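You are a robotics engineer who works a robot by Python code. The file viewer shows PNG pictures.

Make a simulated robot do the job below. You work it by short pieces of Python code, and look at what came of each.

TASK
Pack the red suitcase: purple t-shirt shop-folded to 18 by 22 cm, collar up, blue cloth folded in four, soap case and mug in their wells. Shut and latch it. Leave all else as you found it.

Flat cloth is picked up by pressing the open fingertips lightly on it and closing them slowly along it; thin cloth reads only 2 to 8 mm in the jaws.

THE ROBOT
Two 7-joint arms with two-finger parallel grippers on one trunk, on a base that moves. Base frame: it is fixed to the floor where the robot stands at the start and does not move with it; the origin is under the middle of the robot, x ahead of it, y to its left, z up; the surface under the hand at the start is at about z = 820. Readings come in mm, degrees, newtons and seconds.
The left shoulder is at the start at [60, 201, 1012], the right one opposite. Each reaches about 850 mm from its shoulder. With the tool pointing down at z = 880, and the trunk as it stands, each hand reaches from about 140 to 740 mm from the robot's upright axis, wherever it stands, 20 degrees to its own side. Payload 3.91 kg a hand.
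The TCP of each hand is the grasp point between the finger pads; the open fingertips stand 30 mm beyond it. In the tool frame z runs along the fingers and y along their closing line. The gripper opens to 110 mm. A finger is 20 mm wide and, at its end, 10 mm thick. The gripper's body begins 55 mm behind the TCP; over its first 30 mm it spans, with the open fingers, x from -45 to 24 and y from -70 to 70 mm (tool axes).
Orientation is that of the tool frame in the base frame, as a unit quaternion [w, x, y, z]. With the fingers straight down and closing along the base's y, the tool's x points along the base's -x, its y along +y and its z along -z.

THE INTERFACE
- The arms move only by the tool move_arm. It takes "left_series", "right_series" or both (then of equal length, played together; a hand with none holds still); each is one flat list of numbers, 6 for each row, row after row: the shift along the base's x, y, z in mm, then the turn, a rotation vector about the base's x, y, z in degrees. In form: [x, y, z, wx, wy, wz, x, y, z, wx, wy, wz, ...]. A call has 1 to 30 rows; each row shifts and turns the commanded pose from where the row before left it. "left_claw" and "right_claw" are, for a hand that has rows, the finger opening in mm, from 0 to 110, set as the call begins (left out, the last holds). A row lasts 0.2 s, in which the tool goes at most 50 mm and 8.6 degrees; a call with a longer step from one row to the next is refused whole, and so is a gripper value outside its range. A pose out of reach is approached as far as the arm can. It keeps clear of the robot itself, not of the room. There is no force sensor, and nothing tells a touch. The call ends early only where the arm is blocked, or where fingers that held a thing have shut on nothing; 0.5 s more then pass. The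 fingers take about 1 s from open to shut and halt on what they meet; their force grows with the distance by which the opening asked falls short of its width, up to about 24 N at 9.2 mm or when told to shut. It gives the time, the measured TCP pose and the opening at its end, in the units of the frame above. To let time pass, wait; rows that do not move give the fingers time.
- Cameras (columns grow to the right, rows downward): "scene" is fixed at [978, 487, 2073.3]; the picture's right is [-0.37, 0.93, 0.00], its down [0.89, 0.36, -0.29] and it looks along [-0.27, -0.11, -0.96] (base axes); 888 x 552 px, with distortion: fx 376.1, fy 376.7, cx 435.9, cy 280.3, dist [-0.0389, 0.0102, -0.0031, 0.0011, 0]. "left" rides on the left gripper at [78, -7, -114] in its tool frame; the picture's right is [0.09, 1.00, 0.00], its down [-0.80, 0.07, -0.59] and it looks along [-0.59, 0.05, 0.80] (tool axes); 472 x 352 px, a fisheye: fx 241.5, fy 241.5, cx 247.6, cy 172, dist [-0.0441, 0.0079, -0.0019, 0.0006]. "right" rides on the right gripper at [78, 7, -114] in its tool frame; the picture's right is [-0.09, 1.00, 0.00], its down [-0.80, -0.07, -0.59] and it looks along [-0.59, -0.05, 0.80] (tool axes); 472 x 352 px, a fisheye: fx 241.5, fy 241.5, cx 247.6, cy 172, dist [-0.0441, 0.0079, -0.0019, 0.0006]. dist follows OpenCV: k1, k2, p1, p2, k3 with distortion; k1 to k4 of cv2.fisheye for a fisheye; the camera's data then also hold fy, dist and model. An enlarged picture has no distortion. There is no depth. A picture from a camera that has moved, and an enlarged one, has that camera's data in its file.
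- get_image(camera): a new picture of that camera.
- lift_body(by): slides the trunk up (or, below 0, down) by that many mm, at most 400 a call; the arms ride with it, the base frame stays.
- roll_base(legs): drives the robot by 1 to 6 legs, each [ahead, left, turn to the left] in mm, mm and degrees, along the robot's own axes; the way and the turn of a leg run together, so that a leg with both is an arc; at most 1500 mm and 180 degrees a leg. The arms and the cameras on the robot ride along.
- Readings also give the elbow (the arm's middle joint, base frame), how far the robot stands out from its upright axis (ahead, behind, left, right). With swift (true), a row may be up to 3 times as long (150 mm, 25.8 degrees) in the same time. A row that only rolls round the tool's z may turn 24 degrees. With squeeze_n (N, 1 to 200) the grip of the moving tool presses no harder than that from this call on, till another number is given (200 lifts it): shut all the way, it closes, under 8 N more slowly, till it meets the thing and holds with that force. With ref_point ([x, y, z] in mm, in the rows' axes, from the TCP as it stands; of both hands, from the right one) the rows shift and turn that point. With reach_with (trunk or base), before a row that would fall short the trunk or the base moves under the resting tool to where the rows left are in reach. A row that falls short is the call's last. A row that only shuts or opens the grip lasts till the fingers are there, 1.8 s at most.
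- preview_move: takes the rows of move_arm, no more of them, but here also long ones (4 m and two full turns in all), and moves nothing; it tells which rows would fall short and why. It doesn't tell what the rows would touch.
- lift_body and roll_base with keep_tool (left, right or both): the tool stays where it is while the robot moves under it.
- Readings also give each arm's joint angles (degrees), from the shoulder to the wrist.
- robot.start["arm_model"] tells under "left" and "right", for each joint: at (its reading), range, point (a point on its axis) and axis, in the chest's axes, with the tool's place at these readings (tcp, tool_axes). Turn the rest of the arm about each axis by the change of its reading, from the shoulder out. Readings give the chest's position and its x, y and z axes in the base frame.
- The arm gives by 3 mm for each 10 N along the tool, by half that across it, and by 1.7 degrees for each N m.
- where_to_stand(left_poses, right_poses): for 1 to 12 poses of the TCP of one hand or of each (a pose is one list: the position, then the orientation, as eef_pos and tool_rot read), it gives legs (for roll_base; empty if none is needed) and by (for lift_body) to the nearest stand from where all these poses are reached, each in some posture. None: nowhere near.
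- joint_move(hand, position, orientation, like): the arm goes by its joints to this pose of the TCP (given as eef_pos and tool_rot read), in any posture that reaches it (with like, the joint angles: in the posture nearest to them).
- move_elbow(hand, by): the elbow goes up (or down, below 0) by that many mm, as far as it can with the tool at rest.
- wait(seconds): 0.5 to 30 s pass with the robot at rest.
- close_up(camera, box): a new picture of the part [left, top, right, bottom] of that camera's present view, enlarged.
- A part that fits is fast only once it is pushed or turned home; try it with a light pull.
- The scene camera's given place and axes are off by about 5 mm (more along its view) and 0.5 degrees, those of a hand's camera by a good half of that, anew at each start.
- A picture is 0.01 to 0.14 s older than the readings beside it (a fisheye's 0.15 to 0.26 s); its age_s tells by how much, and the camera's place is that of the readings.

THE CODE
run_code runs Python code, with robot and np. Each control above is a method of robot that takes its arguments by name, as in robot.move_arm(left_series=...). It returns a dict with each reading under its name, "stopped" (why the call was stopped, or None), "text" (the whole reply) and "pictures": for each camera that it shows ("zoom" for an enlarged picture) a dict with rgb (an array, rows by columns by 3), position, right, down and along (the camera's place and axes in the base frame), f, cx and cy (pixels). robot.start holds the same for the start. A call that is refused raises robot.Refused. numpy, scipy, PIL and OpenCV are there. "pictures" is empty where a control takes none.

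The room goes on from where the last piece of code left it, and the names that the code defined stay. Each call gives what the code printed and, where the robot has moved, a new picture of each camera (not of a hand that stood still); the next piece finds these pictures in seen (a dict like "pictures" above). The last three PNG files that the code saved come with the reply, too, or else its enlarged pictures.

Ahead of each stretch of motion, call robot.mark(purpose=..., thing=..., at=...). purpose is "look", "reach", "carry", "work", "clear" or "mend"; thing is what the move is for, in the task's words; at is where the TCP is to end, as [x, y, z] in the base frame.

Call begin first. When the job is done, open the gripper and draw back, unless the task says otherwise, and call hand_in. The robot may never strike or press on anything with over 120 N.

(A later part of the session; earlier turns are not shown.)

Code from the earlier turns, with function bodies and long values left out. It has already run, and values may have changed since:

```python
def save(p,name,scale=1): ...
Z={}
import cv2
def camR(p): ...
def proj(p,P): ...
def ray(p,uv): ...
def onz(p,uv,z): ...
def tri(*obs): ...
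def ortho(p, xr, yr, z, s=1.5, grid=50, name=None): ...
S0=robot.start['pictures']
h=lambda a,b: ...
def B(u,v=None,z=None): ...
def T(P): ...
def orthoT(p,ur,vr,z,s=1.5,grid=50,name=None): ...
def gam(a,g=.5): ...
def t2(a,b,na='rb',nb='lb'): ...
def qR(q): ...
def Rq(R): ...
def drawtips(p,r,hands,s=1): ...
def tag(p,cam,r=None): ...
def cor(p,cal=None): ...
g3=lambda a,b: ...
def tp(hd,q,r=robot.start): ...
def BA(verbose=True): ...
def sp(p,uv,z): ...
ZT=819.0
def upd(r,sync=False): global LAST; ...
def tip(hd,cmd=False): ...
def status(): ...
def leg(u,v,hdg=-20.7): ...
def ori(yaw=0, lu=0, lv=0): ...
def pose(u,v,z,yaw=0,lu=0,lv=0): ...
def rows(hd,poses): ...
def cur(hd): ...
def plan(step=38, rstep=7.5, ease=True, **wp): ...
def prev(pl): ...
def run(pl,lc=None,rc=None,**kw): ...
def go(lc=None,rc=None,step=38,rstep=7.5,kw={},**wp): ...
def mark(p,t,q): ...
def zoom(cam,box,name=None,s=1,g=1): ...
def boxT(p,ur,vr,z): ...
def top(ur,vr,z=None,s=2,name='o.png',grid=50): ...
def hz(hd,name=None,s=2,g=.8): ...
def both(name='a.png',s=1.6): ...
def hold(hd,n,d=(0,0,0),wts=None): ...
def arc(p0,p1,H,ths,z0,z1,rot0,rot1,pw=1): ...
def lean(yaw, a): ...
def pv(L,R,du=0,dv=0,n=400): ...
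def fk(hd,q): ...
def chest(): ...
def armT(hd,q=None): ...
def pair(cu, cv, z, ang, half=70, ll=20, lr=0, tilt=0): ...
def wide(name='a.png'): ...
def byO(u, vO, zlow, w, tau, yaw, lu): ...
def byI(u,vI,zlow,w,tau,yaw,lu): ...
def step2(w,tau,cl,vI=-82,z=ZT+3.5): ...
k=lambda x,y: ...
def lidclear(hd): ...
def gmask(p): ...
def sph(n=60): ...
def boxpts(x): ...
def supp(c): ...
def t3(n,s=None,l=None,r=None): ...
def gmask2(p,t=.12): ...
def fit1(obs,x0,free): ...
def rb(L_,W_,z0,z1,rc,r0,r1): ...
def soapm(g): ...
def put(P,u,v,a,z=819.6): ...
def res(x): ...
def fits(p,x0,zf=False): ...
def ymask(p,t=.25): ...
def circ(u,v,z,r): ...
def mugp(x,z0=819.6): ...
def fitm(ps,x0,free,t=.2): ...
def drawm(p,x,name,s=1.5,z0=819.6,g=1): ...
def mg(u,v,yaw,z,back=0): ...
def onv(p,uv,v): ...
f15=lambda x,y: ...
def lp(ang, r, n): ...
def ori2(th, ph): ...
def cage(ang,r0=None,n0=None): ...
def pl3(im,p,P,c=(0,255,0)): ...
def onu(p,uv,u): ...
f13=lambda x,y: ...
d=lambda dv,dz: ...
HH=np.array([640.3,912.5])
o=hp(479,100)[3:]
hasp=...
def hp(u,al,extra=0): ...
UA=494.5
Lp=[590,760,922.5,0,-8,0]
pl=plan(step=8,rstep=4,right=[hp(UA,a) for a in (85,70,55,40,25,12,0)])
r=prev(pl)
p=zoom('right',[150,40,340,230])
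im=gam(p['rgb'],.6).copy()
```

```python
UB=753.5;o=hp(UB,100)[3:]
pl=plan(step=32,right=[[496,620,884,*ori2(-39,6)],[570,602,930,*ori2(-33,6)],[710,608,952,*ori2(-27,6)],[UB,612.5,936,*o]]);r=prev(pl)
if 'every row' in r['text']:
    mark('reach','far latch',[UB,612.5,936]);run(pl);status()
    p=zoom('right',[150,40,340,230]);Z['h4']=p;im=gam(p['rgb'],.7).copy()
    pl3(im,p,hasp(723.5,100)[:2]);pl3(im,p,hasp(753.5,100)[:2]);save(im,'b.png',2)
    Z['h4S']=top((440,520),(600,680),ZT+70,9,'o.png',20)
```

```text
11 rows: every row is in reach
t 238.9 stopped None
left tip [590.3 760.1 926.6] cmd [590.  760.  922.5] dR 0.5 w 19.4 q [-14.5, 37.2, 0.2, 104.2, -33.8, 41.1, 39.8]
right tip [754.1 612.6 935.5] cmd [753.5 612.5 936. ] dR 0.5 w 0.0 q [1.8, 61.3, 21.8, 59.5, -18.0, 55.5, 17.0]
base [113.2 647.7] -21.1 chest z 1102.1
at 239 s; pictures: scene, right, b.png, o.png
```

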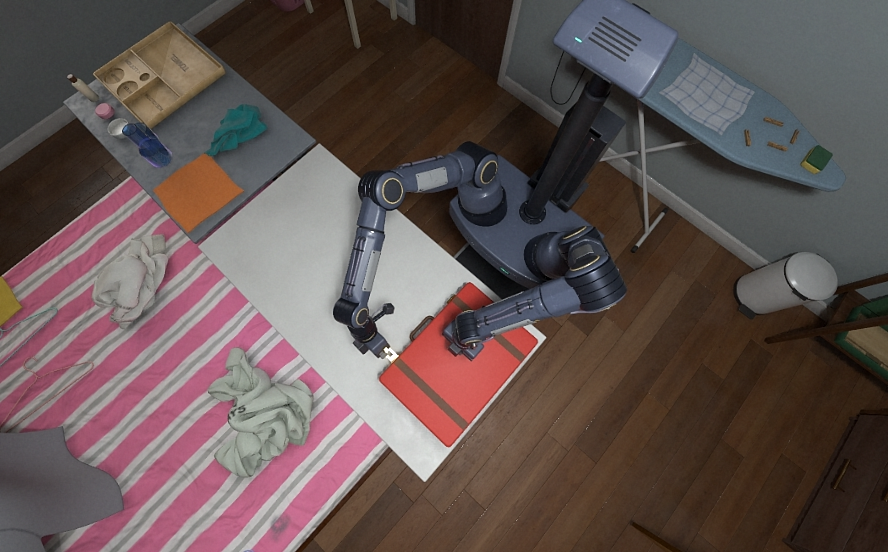

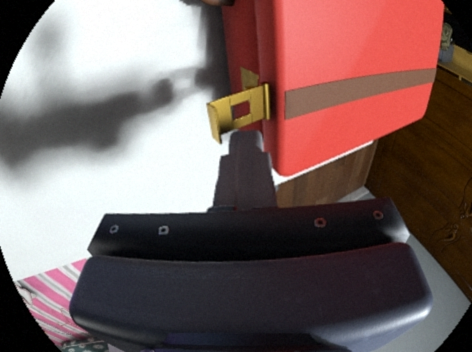

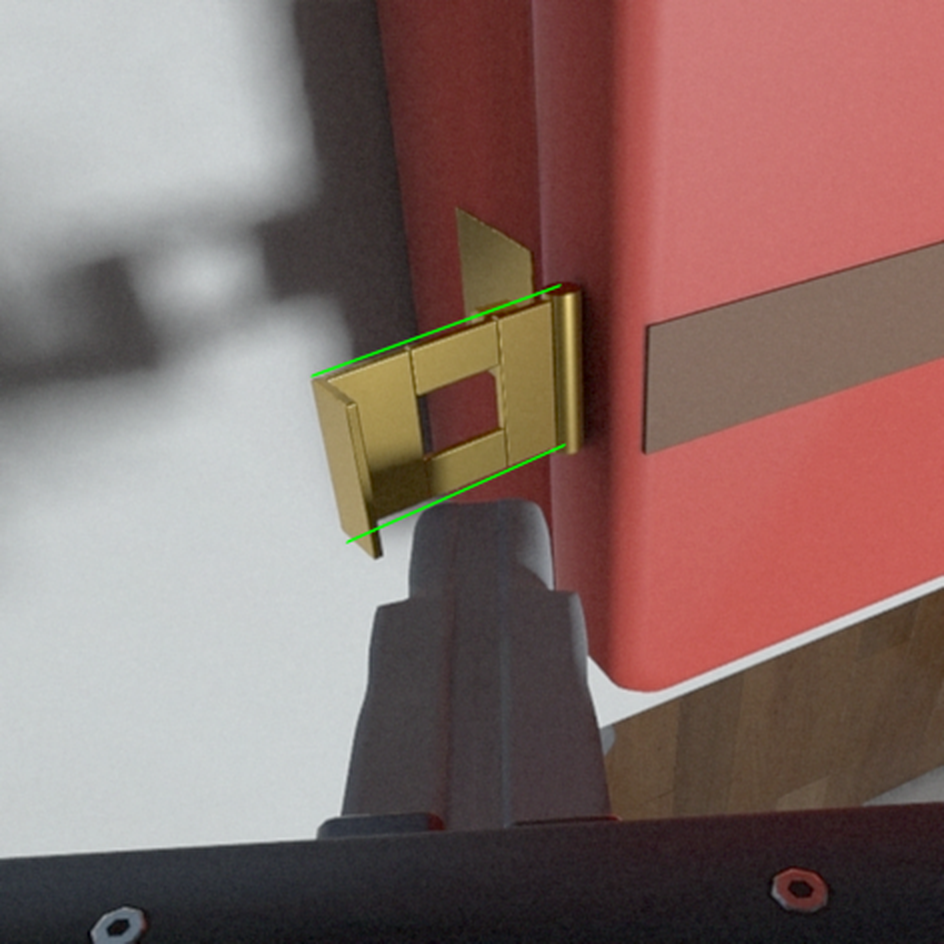

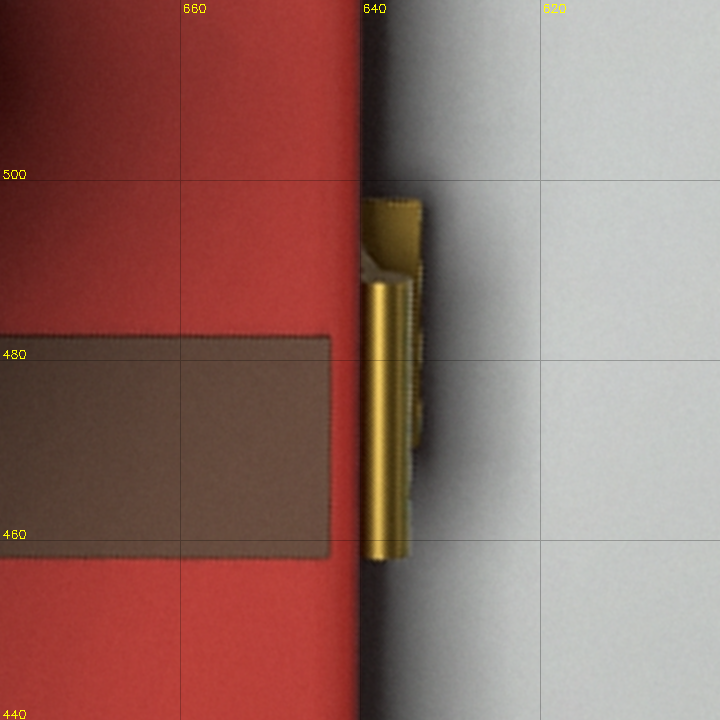

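```python
UB=753
pl=plan(step=8,rstep=4,right=[hp(UB,100,-1)]+[hp(UB,a) for a in (85,70,55,40,25,12)]+[hp(UB,0,0),hp(UB,0,3)]);r=prev(pl)
if 'every row' in r['text']:
    mark('work','far latch',hp(UB,0,3));run(pl);status()
    p=zoom('right',[150,40,340,230]);Z['h5']=p;im=gam(p['rgb'],.6).copy()
    pl3(im,p,hasp(723.5,0)[:2]);save(im,'b.png',2)
    top((380,840),(560,960),ZT+95,2,'o.png',50)
```

```text
11 rows: every row is in reach
t 241.3 stopped None
left tip [590.3 760.  926.6] cmd [590.  760.  922.5] dR 0.5 w 19.4 q [-14.5, 37.2, 0.1, 104.2, -33.9, 41.1, 39.8]
right tip [753.6 633.9 875. ] cmd [753.  636.8 875.5] dR 0.2 w 0.0 q [11.7, 70.5, 30.1, 60.8, -11.4, 46.3, 6.1]
base [113.1 647.6] -21.1 chest z 1102.1
at 241 s; pictures: scene, right, b.png, o.png
```

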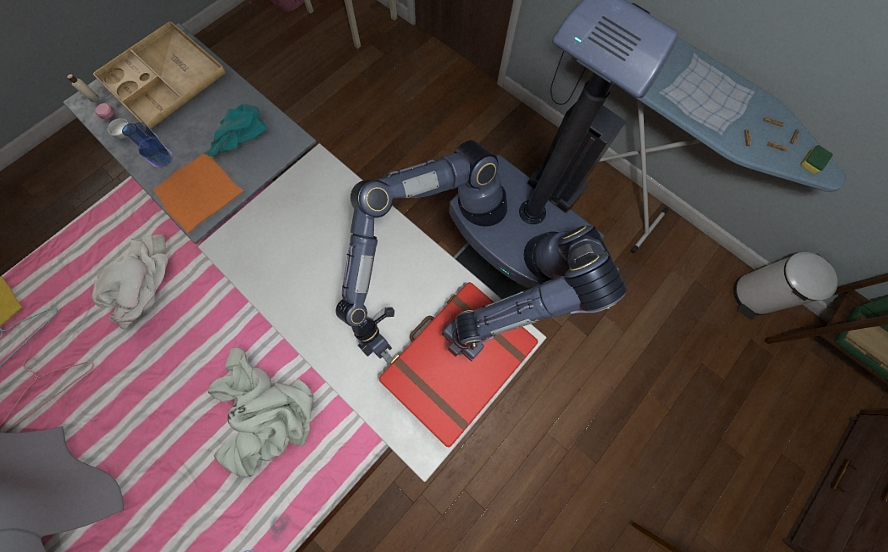

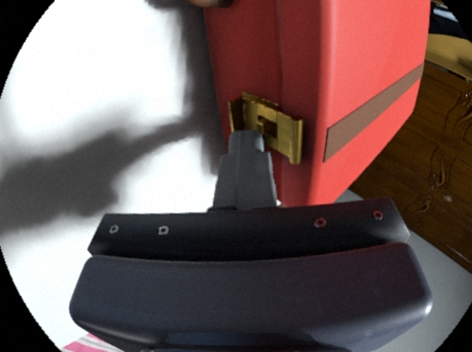

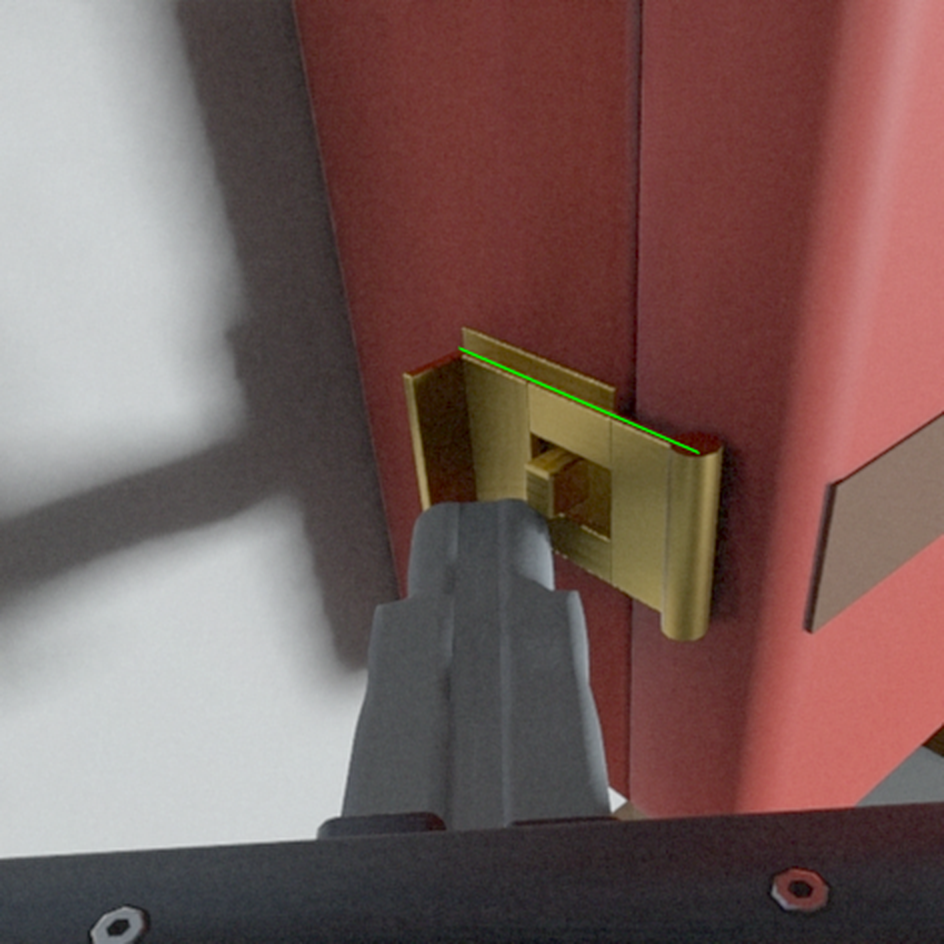

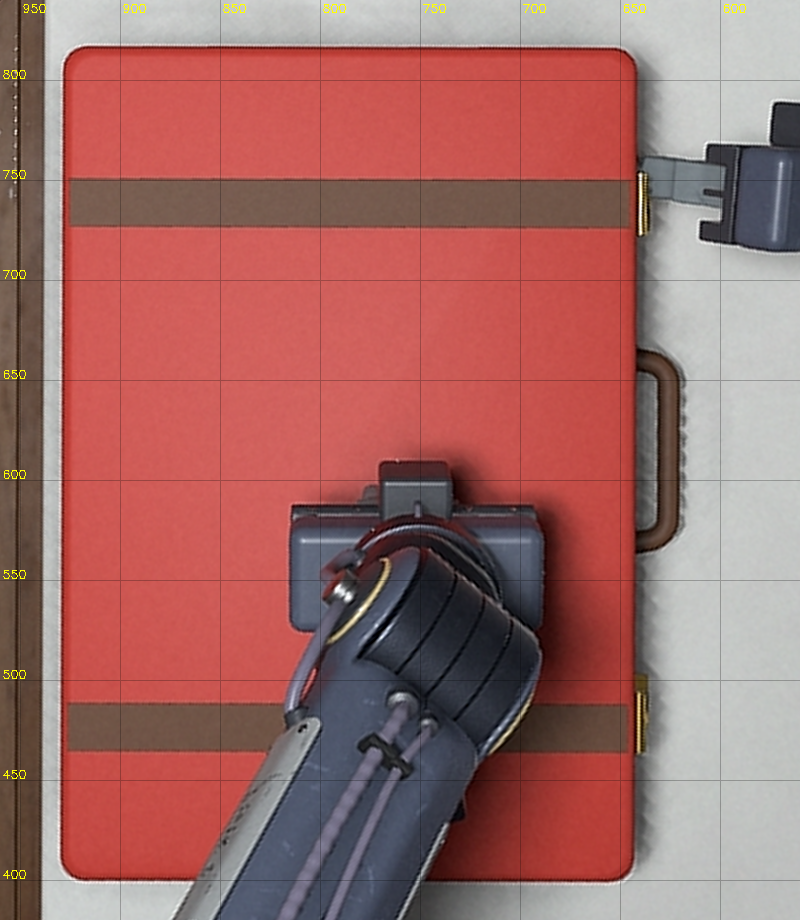

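```python
gR=[590,470,975,*lean(55,-30)];gL=[430,800,1020,0,-10,0]
pl=plan(step=34,left=[[590,760,938,0,-8,0],[540,772,985,0,-9,0],gL],right=[[751,616,882,*ori2(-39,6)],[700,550,925,20,-11,-33],gR]);r=prev(pl)
if 'every row' in r['text']:
    mark('clear','suitcase',gR)
    p1={hd:(v[0][:2],cur(hd)[3]) for hd,v in pl.items()};p2={hd:(v[0][2:],v[1]) for hd,v in pl.items()}
    run(p1);status();run(p2,80,80);status()
    top((340,950),(-180,1050),ZT+60,1.2,'o.png',100)
    ims=[]
    pr=tag(robot.get_image(camera='right')['pictures']['right'],'right')
    for u in (479,738):
        q=proj(cor(pr),B(u,638,888));print(q)
        ims.append(cv2.resize(gam(zoom('right',[max(q[0]-28,0),max(q[1]-28,0),q[0]+28,q[1]+28])['rgb'],.65),None,fx=1.5,fy=1.5))
    save(np.hstack(ims),'b.png')
```

```text
12 rows: every row is in reach
t 242.2 stopped None
left tip [587.5 760.5 948.2] cmd [587.5 760.6 948.1] dR 0.6 w 19.7 q [-15.2, 34.3, 0.9, 104.1, -32.7, 44.3, 39.0]
right tip [747.4 602.7 888.1] cmd [746.8 602.5 888.6] dR 0.2 w 0.0 q [14.1, 66.1, 29.7, 64.5, -11.9, 47.0, 4.5]
base [113.2 647.7] -21.0 chest z 1102.0
t 244.6 stopped None
left tip [ 430.5  799.6 1020.1] cmd [ 430.  800. 1020.] dR 0.3 w 79.9 q [-20.4, 1.6, 3.6, 131.6, -30.3, 49.6, 43.0]
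right tip [590.1 470.3 974.3] cmd [590. 470. 975.] dR 0.3 w 79.6 q [42.6, 29.8, 46.2, 111.2, -27.7, 33.4, -40.6]
base [113.2 647.7] -21.0 chest z 1102.1
[394. 109.]
[239.5 167.9]
at 245 s; pictures: scene, right, left, o.png, b.png
```

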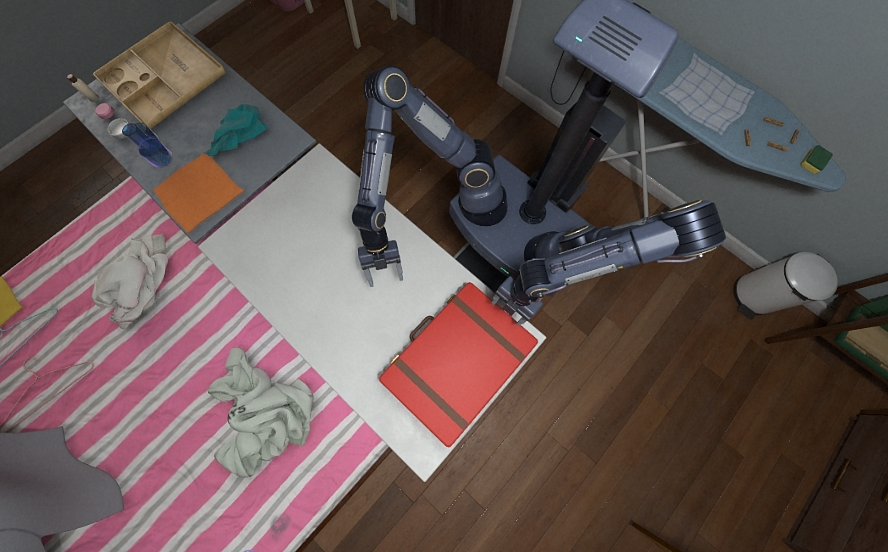

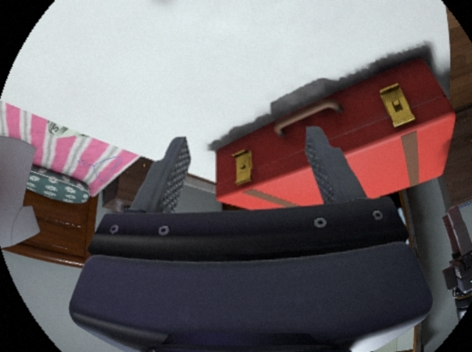

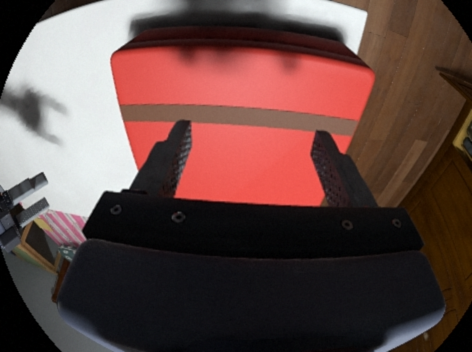

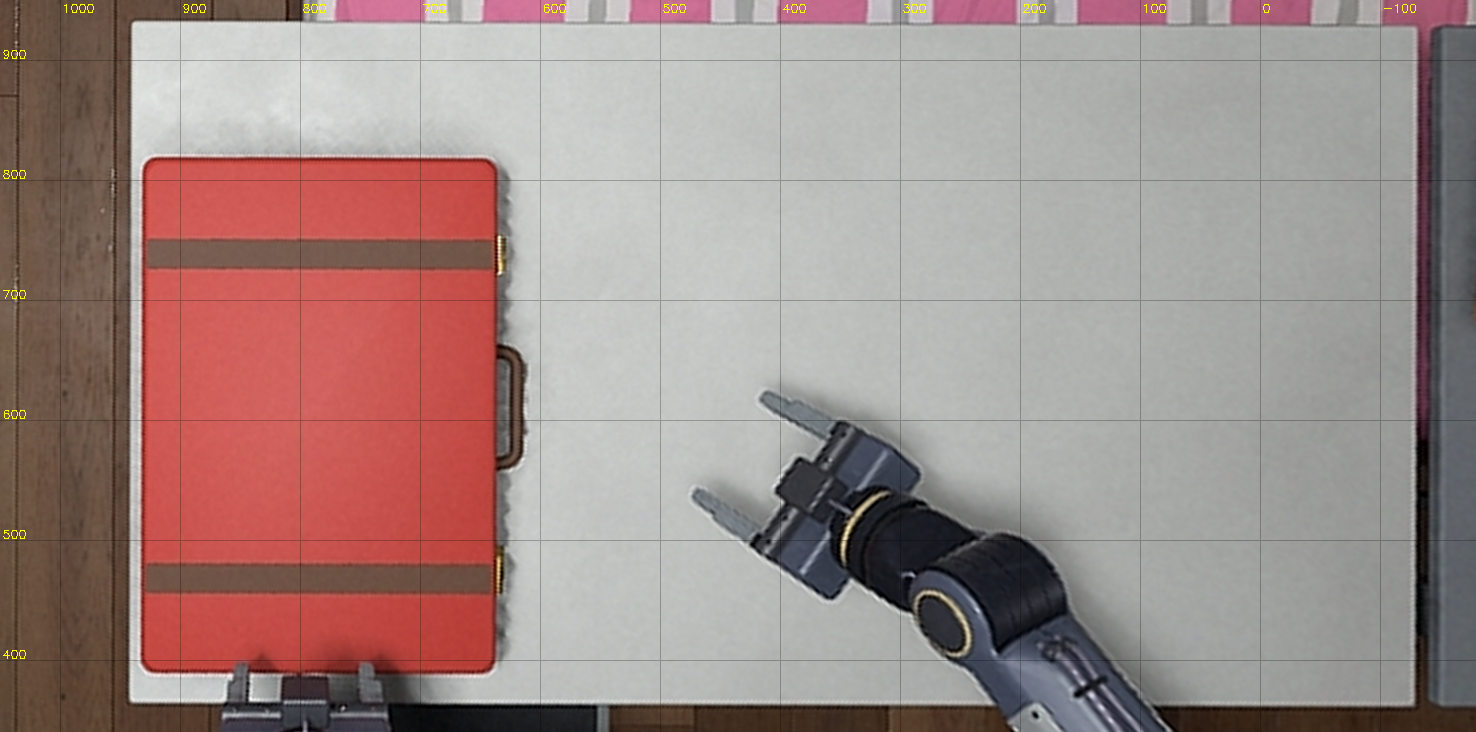

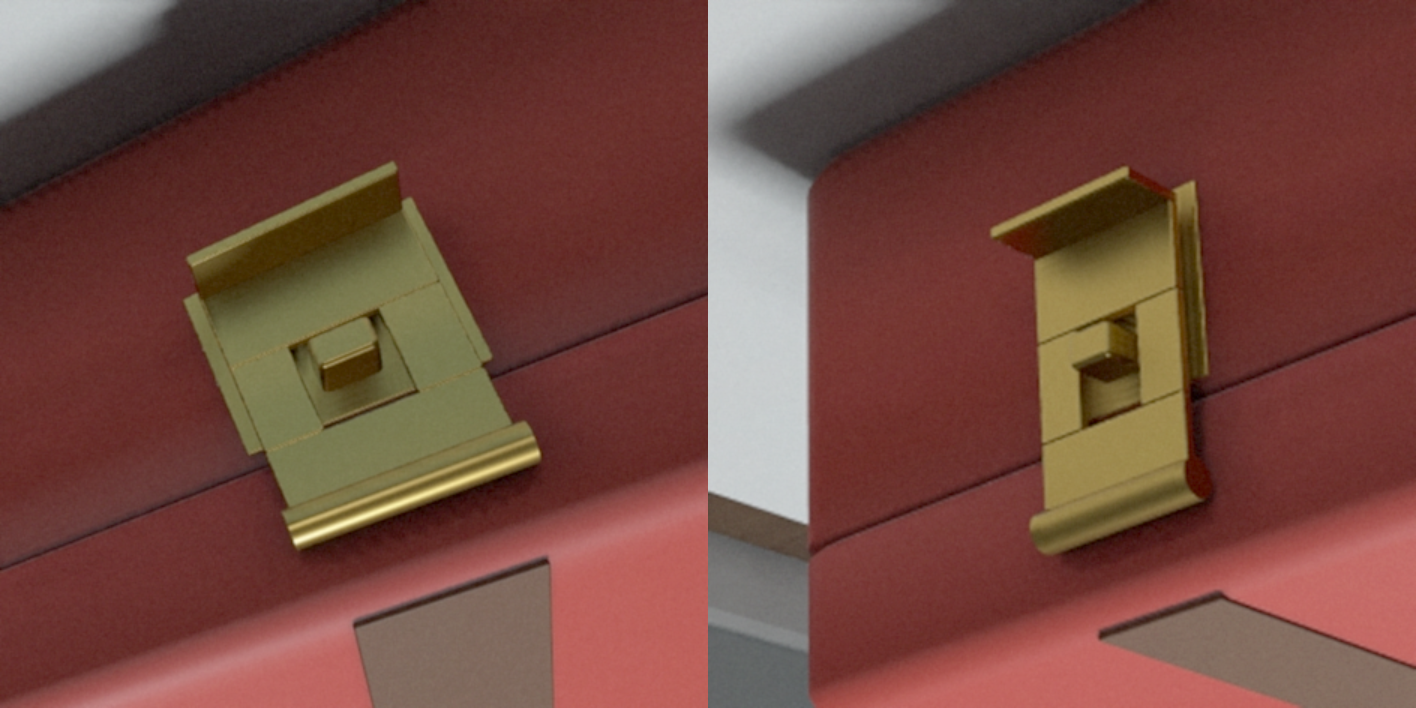

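```python
now=robot.get_image(camera='scene')['pictures']['scene']['rgb']
save(np.vstack([S0['scene']['rgb'],now]),'a.png',1.3)
```

```text
at 245 s; pictures: a.png
```

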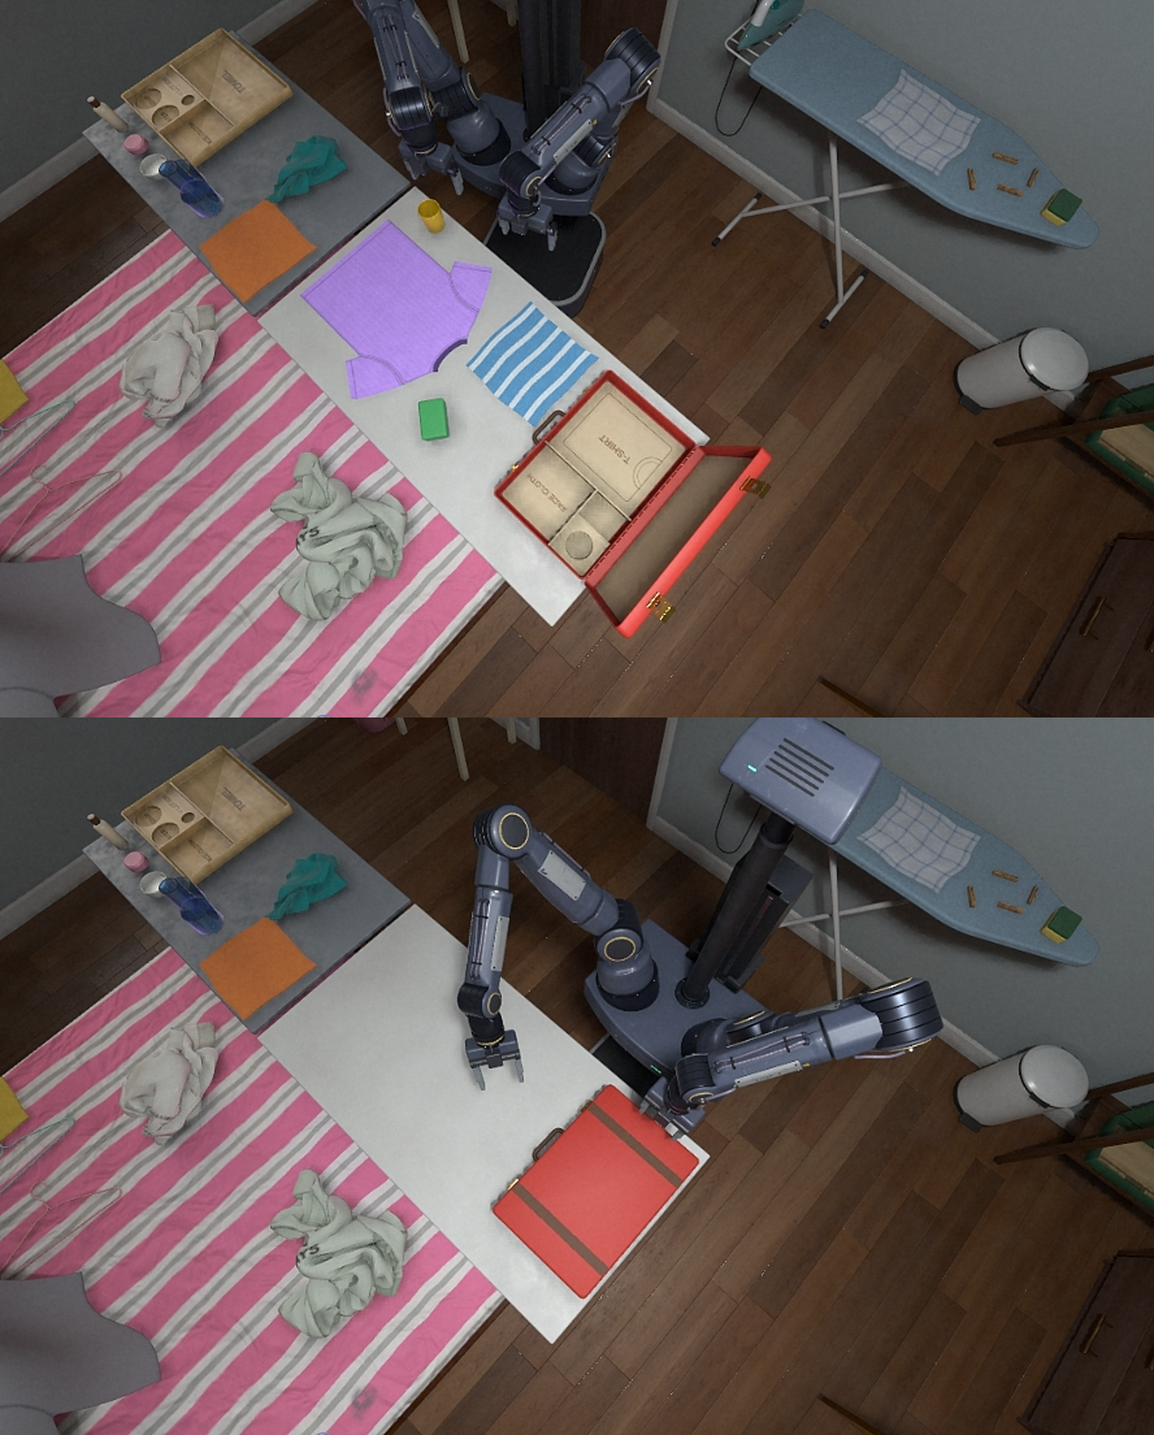

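Request:
hand_in()

```text
Handed in.
```

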